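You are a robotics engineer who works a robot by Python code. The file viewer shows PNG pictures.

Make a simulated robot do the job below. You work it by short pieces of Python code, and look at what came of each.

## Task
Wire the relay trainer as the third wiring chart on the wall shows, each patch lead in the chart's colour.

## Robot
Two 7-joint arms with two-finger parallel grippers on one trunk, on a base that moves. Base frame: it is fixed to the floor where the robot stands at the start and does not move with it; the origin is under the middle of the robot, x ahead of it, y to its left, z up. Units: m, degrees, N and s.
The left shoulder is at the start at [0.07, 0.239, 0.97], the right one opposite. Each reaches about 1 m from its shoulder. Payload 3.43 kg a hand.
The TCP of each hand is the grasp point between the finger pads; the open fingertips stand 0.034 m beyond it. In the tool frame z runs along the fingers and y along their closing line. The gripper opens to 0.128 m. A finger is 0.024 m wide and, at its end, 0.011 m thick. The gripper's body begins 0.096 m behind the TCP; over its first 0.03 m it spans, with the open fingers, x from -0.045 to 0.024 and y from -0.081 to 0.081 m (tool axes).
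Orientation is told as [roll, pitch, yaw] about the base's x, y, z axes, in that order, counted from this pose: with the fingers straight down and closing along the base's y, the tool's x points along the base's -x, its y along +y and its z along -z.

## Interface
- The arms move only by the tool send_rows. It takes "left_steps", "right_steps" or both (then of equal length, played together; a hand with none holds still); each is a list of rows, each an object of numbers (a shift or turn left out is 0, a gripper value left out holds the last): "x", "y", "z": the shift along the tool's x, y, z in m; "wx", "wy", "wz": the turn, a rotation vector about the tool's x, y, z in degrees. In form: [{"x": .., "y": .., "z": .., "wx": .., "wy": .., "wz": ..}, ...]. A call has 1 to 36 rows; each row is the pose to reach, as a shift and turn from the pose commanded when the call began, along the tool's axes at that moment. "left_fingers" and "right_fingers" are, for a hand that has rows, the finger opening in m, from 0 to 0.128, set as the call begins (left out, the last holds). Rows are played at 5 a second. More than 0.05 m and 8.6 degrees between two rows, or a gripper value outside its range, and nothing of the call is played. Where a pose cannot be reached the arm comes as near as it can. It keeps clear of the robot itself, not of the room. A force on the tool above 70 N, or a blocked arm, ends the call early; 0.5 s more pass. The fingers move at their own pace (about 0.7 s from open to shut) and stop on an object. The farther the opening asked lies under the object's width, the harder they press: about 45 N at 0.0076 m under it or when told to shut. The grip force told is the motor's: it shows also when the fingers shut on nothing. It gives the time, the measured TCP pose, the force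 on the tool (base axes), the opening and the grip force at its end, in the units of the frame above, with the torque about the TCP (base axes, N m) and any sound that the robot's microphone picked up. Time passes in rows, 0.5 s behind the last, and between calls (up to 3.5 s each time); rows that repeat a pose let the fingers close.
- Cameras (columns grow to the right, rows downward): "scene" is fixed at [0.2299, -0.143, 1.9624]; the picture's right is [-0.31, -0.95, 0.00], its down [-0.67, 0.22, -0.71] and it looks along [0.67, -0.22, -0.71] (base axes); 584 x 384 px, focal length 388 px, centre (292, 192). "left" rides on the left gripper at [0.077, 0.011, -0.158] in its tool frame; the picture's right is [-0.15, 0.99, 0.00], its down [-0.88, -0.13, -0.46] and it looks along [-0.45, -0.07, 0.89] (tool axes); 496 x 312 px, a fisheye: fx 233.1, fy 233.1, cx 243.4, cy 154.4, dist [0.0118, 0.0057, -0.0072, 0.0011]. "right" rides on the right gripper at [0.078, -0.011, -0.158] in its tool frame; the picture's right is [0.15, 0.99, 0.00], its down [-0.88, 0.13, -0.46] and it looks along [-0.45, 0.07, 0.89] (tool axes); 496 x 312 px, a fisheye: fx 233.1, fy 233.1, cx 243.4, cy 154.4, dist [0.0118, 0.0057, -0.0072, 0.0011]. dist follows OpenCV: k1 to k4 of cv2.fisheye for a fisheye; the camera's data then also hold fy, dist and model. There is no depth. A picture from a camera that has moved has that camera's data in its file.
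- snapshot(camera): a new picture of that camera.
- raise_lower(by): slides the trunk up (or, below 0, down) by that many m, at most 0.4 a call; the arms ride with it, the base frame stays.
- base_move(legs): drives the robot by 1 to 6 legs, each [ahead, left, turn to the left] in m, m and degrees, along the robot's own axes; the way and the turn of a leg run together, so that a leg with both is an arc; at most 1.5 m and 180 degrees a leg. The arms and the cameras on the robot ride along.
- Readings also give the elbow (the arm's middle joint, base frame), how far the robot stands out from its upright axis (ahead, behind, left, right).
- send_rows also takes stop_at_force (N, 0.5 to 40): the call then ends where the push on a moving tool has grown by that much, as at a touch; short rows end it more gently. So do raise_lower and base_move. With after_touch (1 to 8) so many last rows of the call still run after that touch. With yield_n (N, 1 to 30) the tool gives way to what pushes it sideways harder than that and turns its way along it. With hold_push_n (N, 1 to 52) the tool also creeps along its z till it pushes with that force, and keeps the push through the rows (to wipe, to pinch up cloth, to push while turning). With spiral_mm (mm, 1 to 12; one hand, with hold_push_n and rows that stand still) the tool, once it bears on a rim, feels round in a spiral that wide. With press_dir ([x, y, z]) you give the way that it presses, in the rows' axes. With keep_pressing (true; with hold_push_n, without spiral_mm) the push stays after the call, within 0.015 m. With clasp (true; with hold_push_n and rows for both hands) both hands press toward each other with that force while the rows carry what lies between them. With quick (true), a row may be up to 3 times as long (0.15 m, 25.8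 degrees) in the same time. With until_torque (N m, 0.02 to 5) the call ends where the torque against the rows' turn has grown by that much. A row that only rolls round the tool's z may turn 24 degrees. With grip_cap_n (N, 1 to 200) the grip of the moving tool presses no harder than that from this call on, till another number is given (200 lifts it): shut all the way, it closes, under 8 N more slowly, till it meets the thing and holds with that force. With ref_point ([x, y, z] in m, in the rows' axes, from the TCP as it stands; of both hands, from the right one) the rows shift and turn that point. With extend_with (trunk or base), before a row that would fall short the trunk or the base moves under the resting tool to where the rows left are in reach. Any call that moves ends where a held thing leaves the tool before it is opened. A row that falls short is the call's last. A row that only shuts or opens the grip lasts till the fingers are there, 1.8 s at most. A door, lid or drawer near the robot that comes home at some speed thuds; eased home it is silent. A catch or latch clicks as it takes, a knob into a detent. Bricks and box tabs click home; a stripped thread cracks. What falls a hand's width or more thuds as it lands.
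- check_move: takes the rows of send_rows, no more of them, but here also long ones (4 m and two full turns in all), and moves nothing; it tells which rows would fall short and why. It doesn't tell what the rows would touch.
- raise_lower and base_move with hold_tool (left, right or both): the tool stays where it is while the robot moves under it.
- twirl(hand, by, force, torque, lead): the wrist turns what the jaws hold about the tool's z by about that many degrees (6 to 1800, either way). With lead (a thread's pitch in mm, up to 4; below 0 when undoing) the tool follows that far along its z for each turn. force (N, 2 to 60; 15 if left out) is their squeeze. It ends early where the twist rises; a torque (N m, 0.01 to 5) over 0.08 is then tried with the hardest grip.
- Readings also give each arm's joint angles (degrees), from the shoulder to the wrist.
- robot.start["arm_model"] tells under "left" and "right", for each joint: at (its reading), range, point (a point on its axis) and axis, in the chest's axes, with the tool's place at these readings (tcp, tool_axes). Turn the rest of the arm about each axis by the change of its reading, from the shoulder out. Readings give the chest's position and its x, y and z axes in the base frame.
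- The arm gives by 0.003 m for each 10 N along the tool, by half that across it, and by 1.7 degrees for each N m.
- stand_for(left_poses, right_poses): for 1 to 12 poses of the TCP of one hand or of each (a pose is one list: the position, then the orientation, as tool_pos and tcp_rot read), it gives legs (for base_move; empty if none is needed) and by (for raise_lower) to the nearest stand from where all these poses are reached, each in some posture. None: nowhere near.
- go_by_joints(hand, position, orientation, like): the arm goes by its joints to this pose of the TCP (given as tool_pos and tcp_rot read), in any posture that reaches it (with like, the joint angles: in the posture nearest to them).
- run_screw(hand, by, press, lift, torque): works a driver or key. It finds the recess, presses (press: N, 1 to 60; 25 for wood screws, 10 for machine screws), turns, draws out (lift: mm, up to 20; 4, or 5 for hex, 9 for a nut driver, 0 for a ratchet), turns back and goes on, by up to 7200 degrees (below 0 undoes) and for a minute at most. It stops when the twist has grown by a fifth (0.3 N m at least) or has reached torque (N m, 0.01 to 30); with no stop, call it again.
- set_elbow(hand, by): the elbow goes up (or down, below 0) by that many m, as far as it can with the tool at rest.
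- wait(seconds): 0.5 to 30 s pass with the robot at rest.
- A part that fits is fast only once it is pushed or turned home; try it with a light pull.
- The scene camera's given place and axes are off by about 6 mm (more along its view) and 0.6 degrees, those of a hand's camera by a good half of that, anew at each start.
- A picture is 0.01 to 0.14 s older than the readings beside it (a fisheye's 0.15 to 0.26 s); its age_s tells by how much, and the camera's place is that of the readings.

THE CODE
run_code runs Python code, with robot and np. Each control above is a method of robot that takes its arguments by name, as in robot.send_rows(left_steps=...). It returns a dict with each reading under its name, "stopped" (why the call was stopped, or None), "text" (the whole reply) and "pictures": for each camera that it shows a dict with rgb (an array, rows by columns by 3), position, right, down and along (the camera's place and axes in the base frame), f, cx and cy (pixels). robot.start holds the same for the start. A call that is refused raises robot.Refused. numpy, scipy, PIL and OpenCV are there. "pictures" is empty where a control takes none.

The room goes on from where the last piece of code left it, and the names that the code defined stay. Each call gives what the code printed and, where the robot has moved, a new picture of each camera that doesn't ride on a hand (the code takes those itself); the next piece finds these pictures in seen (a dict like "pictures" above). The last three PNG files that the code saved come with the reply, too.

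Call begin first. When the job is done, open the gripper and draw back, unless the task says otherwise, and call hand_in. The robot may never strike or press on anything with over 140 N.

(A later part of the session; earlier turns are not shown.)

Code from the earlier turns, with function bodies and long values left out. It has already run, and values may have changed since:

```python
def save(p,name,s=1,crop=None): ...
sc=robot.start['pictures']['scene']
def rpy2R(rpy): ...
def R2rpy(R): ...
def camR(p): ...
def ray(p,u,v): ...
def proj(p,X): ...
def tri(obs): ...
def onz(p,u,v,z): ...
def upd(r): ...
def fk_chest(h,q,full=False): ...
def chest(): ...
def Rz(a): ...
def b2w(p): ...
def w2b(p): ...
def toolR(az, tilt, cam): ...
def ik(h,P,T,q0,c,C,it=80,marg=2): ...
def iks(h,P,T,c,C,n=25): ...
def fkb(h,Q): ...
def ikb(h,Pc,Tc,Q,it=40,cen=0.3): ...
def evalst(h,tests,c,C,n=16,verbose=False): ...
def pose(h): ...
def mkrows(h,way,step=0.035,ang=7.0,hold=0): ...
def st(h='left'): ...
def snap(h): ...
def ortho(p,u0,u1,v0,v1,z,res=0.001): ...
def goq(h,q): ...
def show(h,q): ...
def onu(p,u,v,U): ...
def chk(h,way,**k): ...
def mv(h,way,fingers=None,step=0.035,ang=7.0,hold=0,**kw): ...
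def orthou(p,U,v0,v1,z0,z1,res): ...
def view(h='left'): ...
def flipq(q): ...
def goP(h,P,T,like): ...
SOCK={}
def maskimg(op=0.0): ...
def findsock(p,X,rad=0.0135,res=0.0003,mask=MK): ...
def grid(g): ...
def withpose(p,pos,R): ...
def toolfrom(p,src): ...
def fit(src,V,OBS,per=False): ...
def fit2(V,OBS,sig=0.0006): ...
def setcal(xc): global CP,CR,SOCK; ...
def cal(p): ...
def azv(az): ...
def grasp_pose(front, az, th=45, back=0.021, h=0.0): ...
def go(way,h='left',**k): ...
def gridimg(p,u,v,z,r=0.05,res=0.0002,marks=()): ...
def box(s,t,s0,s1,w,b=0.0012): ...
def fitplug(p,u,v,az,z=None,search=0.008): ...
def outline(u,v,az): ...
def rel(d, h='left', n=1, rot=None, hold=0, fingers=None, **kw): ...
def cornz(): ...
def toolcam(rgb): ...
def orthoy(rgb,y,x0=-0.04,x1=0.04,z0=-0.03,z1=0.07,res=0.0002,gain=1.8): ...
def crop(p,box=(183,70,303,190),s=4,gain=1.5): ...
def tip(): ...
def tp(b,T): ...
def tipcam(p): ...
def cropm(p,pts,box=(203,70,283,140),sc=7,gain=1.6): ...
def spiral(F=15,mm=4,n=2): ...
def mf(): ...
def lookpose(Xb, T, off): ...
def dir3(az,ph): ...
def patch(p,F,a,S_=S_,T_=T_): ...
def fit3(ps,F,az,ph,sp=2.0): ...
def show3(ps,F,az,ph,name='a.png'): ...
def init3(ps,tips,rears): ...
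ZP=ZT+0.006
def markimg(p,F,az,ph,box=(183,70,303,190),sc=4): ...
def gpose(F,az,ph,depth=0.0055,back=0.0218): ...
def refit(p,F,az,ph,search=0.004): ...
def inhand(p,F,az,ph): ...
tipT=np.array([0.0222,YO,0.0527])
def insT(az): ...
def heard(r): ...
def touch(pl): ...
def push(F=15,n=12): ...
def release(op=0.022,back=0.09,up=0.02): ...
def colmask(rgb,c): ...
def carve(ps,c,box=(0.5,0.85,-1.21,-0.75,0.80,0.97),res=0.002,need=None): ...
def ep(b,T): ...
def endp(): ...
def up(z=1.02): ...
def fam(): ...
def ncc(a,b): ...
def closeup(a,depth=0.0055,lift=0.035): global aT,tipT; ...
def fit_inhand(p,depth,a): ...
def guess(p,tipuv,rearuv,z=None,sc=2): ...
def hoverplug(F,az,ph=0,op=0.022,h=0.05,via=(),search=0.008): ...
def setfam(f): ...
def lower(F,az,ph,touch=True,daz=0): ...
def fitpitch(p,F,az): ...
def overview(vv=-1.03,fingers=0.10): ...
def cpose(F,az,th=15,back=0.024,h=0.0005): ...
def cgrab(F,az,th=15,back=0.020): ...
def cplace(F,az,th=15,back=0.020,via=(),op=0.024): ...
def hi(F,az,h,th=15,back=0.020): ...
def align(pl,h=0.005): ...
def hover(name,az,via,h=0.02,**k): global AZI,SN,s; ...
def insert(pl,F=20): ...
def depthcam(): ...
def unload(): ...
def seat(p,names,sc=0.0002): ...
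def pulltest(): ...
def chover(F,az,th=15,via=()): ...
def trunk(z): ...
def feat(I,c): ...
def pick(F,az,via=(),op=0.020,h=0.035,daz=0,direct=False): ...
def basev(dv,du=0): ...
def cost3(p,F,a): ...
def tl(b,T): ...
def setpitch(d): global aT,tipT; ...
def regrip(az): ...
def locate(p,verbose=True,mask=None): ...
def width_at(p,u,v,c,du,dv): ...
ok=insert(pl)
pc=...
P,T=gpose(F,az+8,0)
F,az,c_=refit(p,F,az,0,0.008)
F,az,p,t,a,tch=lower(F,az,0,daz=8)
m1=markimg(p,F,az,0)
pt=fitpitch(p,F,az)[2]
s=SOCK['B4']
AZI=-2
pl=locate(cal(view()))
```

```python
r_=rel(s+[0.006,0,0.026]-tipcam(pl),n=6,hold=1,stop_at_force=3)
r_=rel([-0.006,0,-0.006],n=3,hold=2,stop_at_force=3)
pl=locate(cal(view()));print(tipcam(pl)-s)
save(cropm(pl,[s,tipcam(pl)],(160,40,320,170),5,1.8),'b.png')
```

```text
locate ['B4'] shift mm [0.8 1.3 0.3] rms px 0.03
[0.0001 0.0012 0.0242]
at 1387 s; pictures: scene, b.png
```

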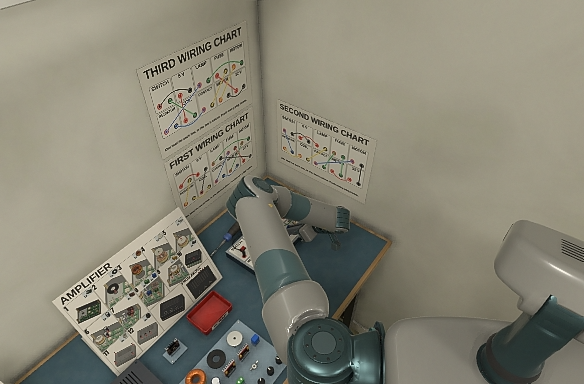

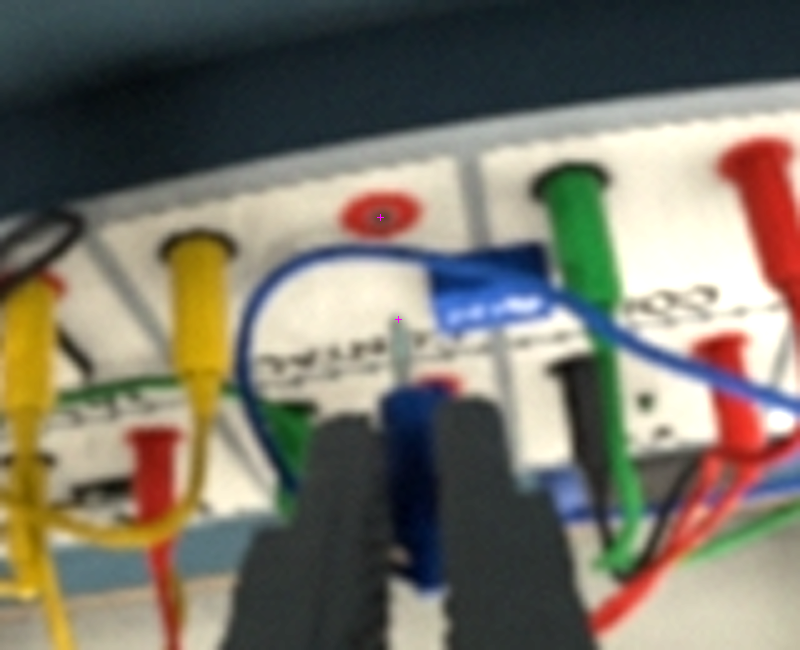

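```python
r_=rel([0,-0.001,-0.014],n=5,hold=2,stop_at_force=3);print(heard(r_))
pl=locate(cal(view()));print(tipcam(pl)-s)
save(cropm(pl,[s,tipcam(pl)],(160,50,320,170),5,1.8),'b.png')
```

```text
[]
locate ['B4'] shift mm [ 0.3  1.2 -0.1] rms px 0.03
[ 0.0006 -0.0003  0.0087]
at 1388 s; pictures: scene, b.png
```

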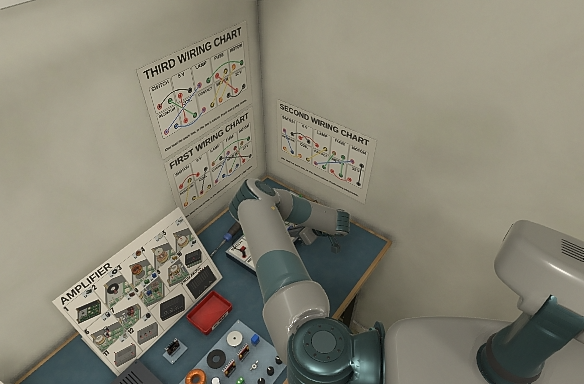

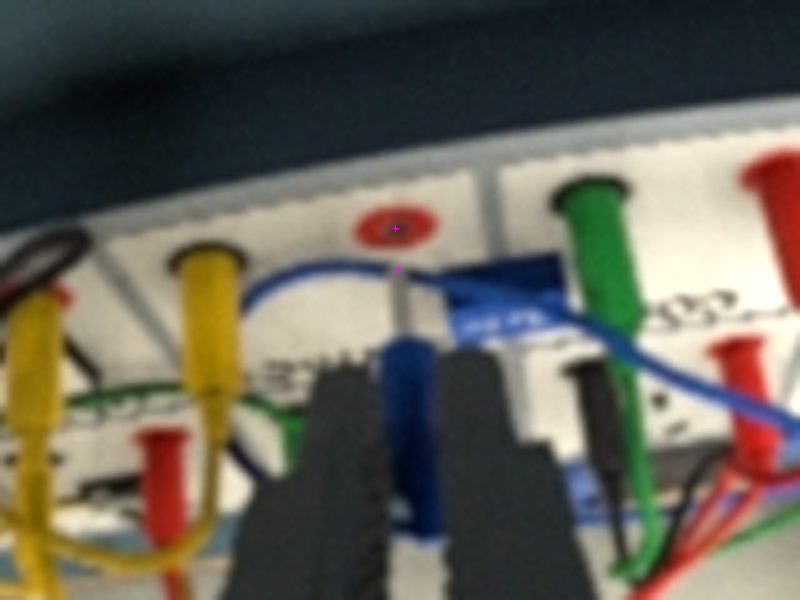

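```python
rel([0,0,-0.005],n=3,hold=1,stop_at_force=3)
r_=rel([0.010,0.003,0],n=5,hold=1,stop_at_force=3);print(heard(r_))
rel([-0.010,-0.003,0.002],n=3,hold=1)
rel([0,0,0.006],n=2,hold=2)
pl=locate(cal(view()));print(tipcam(pl)-s)
m=cropm(pl,[s,tipcam(pl)],(190,60,300,150),4,1.8)
ok=insert(pl);print(ok)
if ok:
    p=release(op=0.018,back=0.10,up=0.0);save(p,'b.png',2)
save(m,'c.png')
```

```text
[]
locate ['B4'] shift mm [ 0.3  1.4 -0.2] rms px 0.03
[ 0.0016 -0.0015  0.0119]
no sockets
tip-s [-0.0027  0.0002  0.0034]
[]
no sockets
touch tip-s [-0.0016  0.0003 -0.0046] F [-0.9 -1.6  1.8]
['heard: snap']
no sockets
end tip-s [-0.0004  0.0008 -0.0164]
pull [-1.5 -2.6 -3.7] depth -0.0165 -> -0.0165, pushed again -0.0165 []
True
[]
at 1418 s; pictures: scene, a.png, b.png, c.png
```

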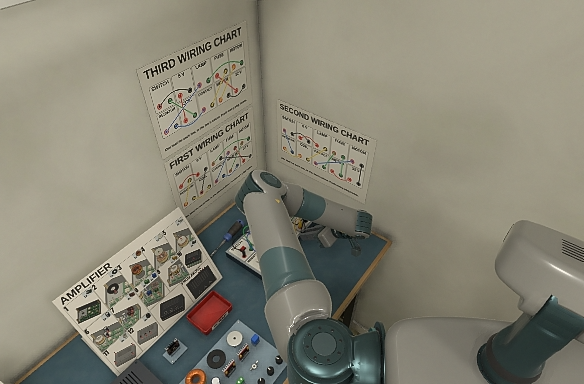

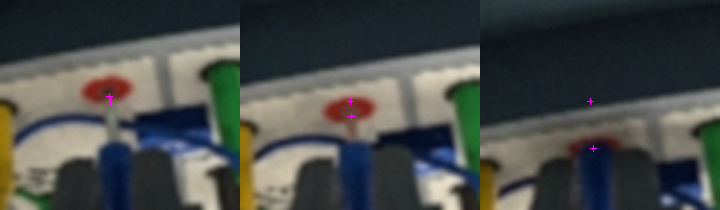

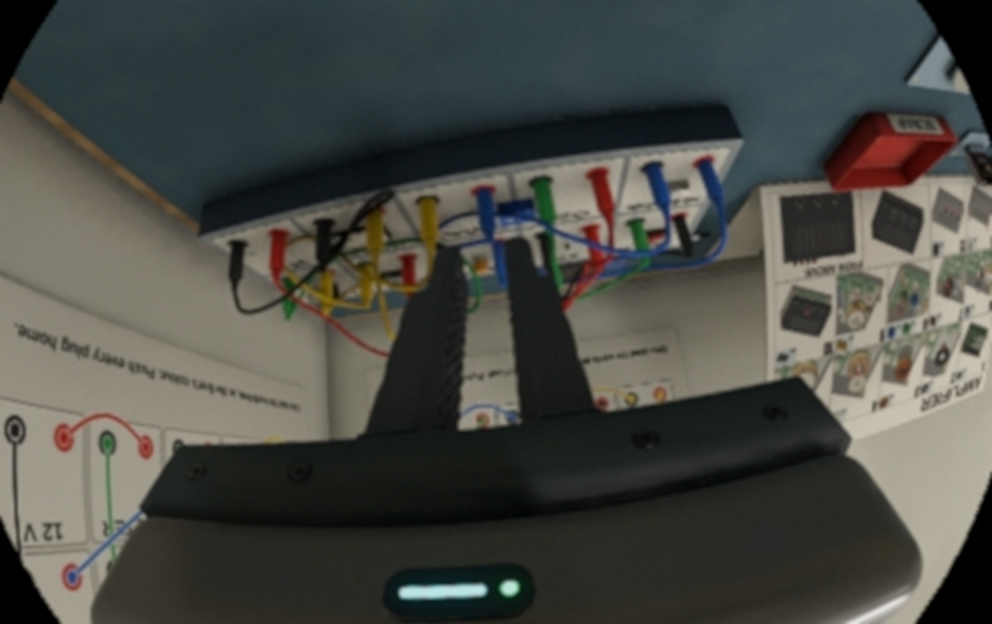

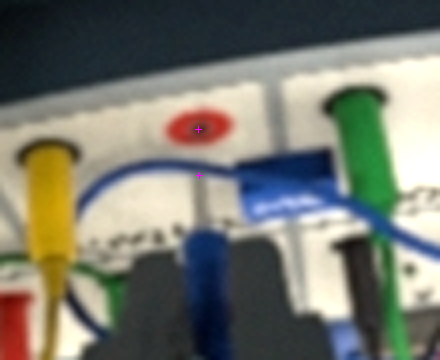

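```python
ins=[]
for b,az_ in[([0.56,-1.07,0.95],-10),([0.56,-0.97,0.95],0),([0.56,-0.87,0.95],0)]:
    go([(b2w(b),toolR(az_,33,'down'))],hold=2,fingers=0.128,step=0.025);ins.append(cal(view()))
st()
save(np.vstack([crop(q,(70,20,420,170),3,1.5) for q in ins]),'a.png')
def seatrow(row):
    ims=[]
    for i in range(10):
        n=row+str(i);q=ins[2] if i<4 else ins[1] if i<6 else ins[0]
        ims.append(seat(q,[n]))
    return np.hstack(ims)
save(np.vstack([seatrow('T'),seatrow('B')]),'b.png')
```

```text
left t 1424.2 b [ 0.5618 -0.8702  0.949 ] rpy [0.0, -32.8, 34.8] F [ 0.3 -0.1 -0.3] op 0.128 gf 0.1 q [90.6, 41.3, -122.8, 113.0, -126.4, 85.1, -38.3] el [ 0.61 -0.64  1.32] stop None
at 1424 s; pictures: scene, a.png, b.png
```

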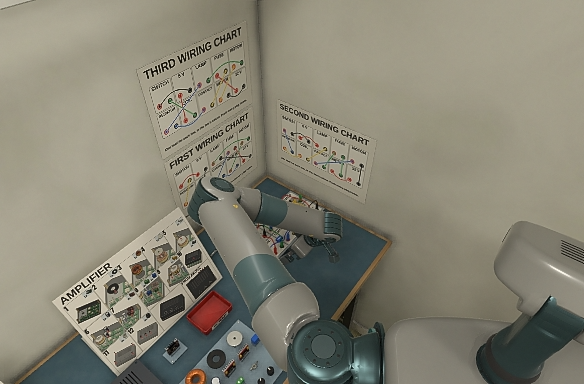

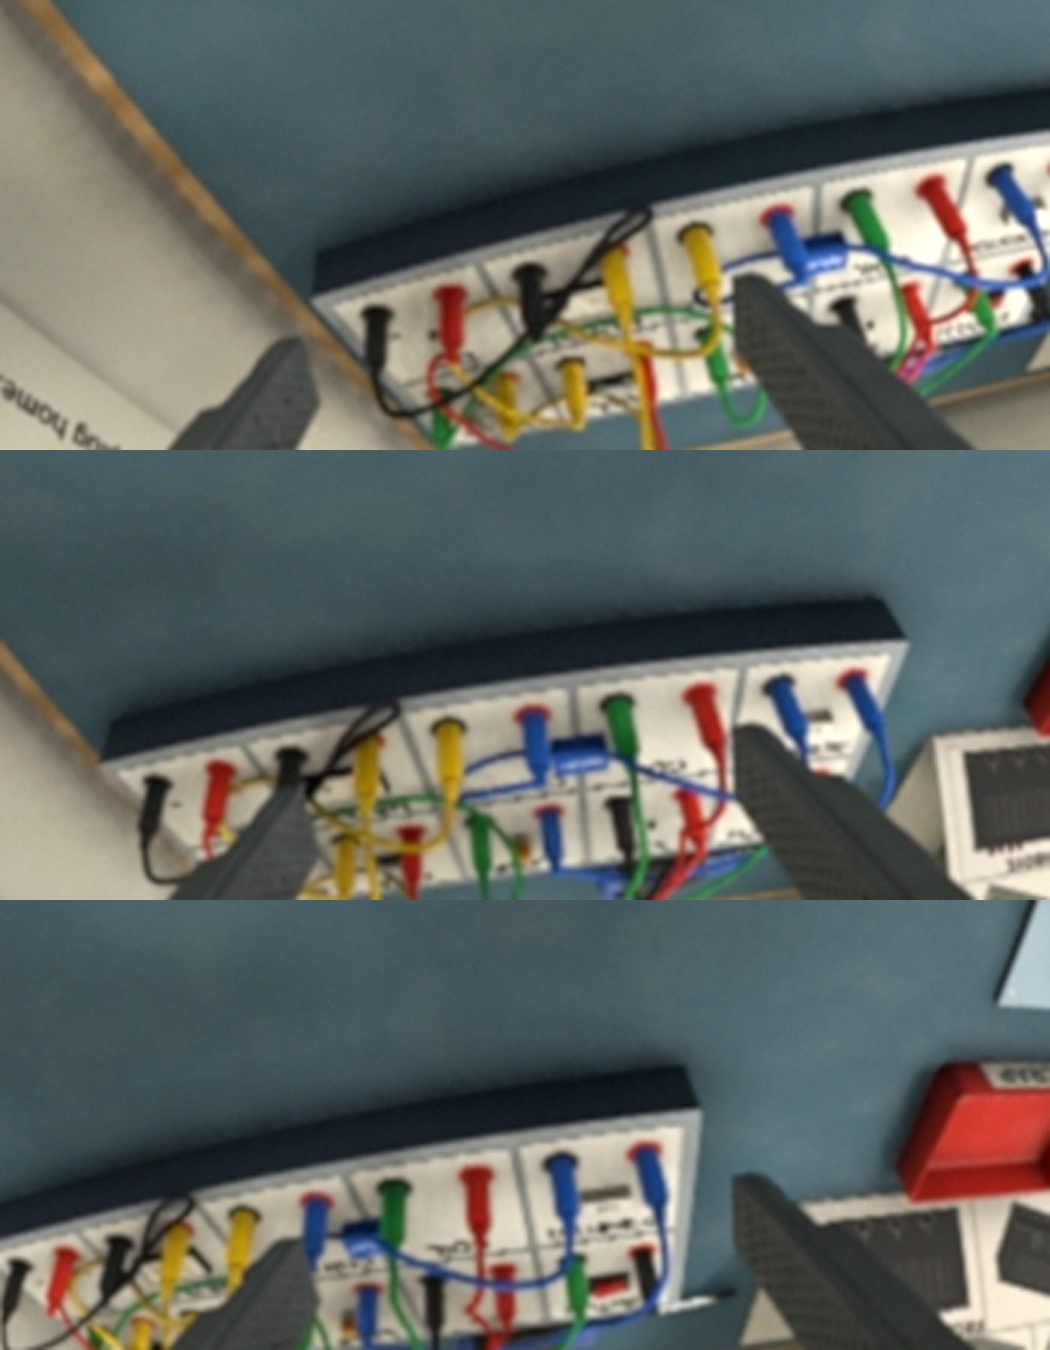

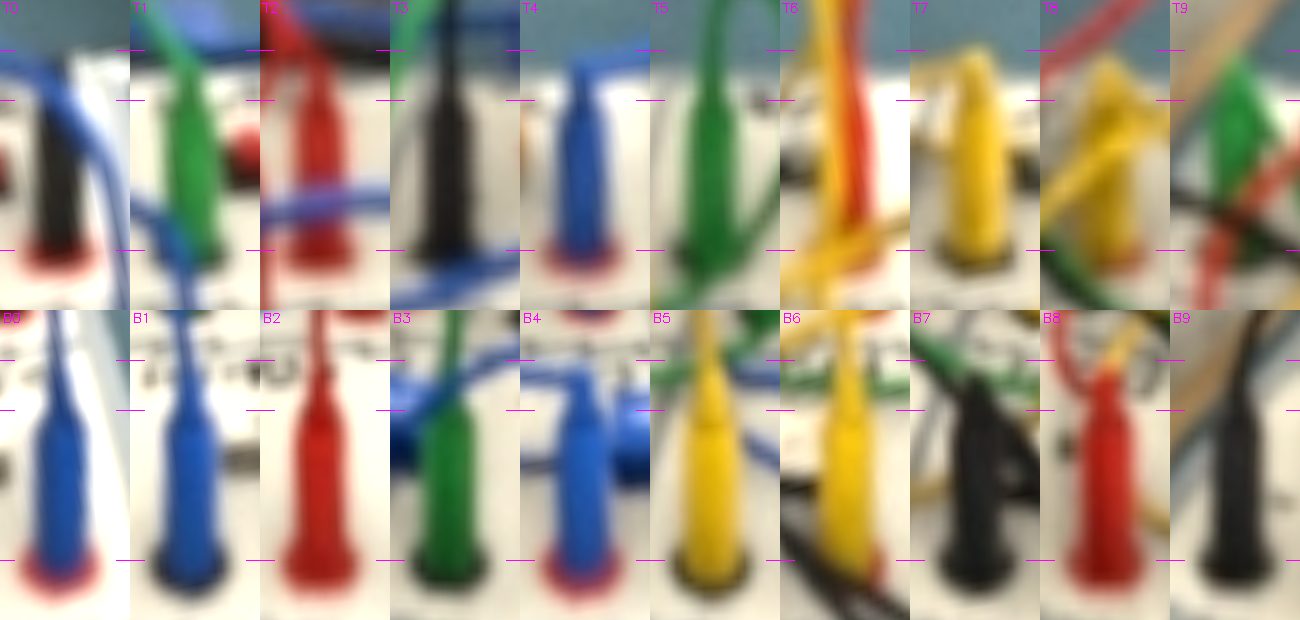

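```python
ins2=[]
for b,az_,t_ in[([0.64,-0.83,0.99],-5,30),([0.63,-0.91,0.99],0,30),([0.64,-1.03,0.99],-15,30),([0.63,-1.12,0.99],-5,30),([0.60,-1.13,0.96],-10,38)]:
    go([(b2w(b),toolR(az_,t_,'down'))],hold=2,step=0.025);ins2.append(cal(view()))
st()
save(np.vstack([np.hstack([seat(q,['T0','T1','T2','T3']) for q in ins2[:2]]+[seat(ins[1],['T5','T6'])]),np.hstack([seat(ins2[2],['T6','T7']),seat(ins2[3],['T6','T7','T8','T9']),seat(ins2[4],['T7','T8','T9','B6'])])]),'b.png')
```

```text
left t 1431.7 b [ 0.5988 -1.1333  0.9592] rpy [-0.4, -38.0, 25.0] F [-0.3 -0.1  0.3] op 0.128 gf 0.0 q [87.0, 14.7, -118.8, 61.3, -118.2, 70.8, -69.5] el [ 0.5 -0.8  1.3] stop None
at 1432 s; pictures: scene, b.png
```

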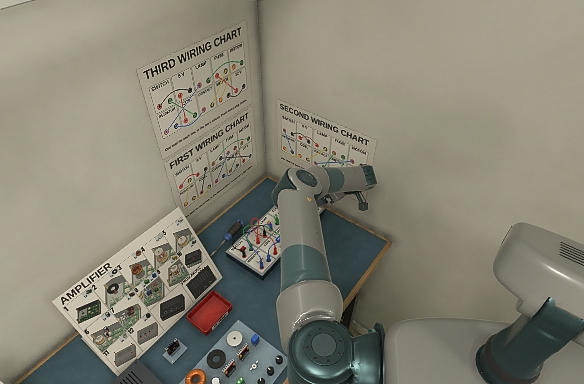

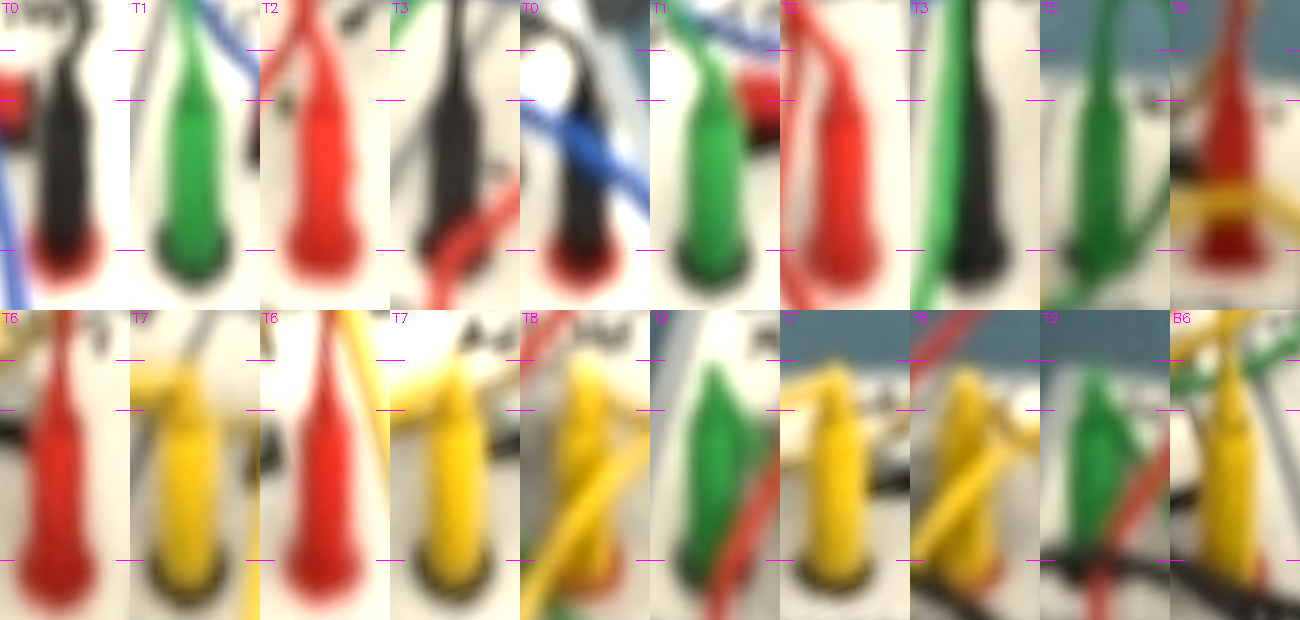

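```python
go([(b2w([0.58,-1.02,1.05]),toolR(0,15,'down')),lookpose([0.72,-0.98,0.84],toolR(0,0,'down'),[0.03,0,0.23])],hold=2)
pf=cal(view())
save(gridimg(pf,0.70,-0.97,0.845,0.25,0.0006)[100:700],'b.png',1.3)
go([(b2w([0.45,-0.92,1.14]),toolR(0,0,'down')),(b2w([0.28,-1.0,1.14]),toolR(10,0,'down'))],hold=2);st();st('right')
sf=snap('scene')
save(np.hstack([crop(sc,(150,170,400,384),2.6,1.2),crop(sf,(150,170,400,384),2.6,1.2)]),'a.png')
```

```text
left t 1438.5 b [ 0.2798 -1.001   1.1419] rpy [-0.1, 0.0, 45.2] F [-0.1  0.8  0.3] op 0.128 gf 0.1 q [103.2, 20.6, -100.7, 105.0, -79.7, 81.1, -27.7] el [ 0.52 -0.77  1.43] stop None
right t 1438.5 b [-0.2967 -0.8748  0.4791] rpy [-11.2, -4.2, -17.1] F [ 0.4  0.2 -0.9] op 0.02 gf 0.0 q [-29.2, 12.7, 0.2, 77.8, 0.0, -43.4, -0.5] el [-0.37 -0.62  0.95] stop None
at 1439 s; pictures: scene, b.png, a.png
```

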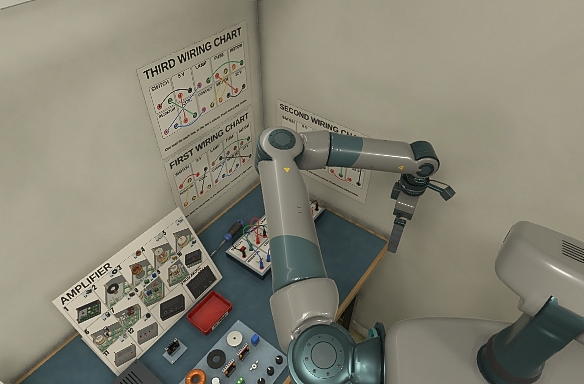

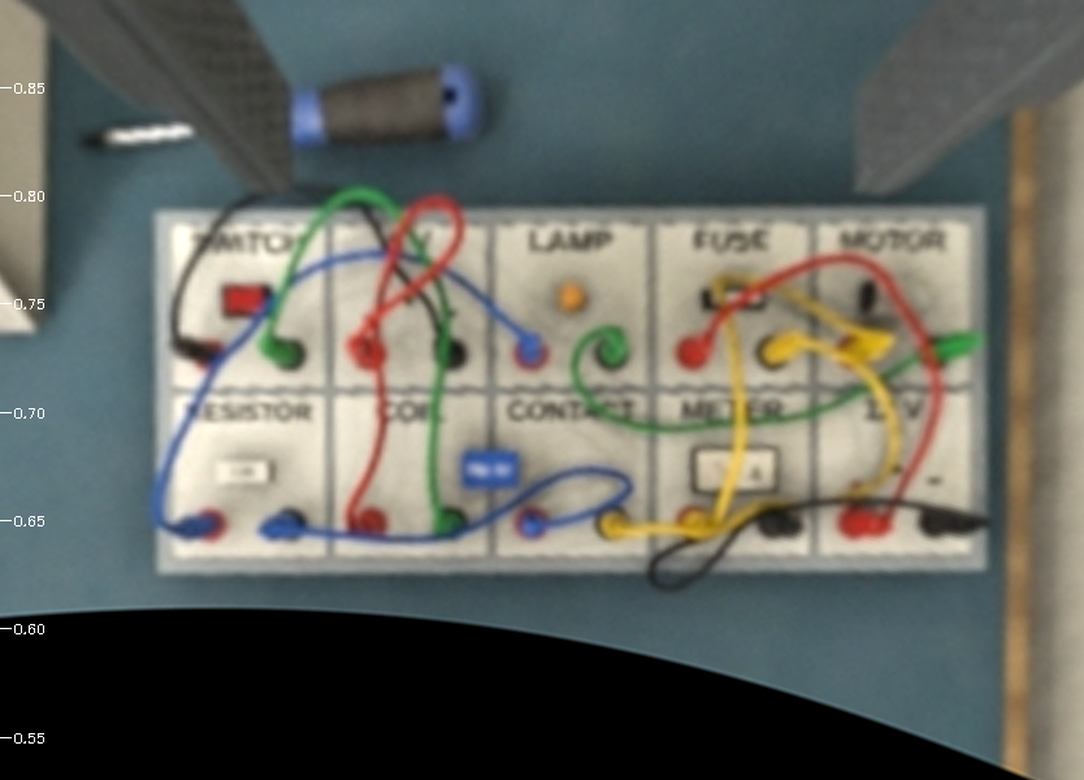

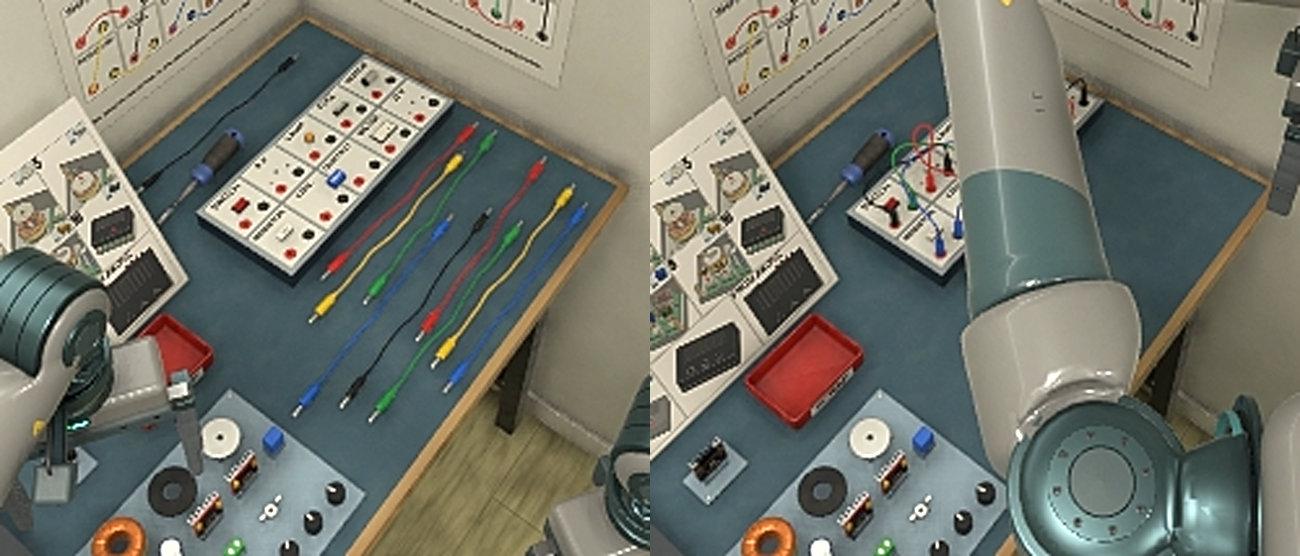

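```python
r_=rel([0,0,0],h='right',hold=4,fingers=0.1);st('right');st('left');print(heard(r_))
```

```text
right t 1440.1 b [-0.296  -0.8752  0.4794] rpy [-11.2, -4.2, -17.2] F [-0.4  0.   0.2] op 0.0999 gf 0.2 q [-29.2, 12.7, 0.2, 77.7, 0.1, -43.5, -0.5] el [-0.37 -0.62  0.95] stop None
left t 1440.1 b [ 0.2825 -0.9999  1.1419] rpy [-0.1, 0.0, 45.2] F [-0.4  0.1 -0.6] op 0.128 gf 0.1 q [103.2, 20.6, -100.8, 105.0, -79.8, 81.1, -27.8] el [ 0.52 -0.77  1.43] stop None
[]
at 1440 s; pictures: scene
```

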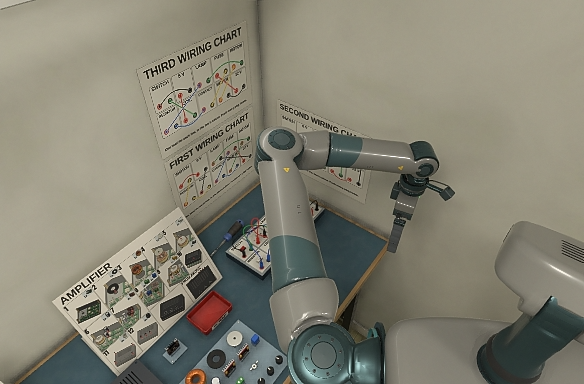

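Request:
hand_in()

```text
Handed in.
```

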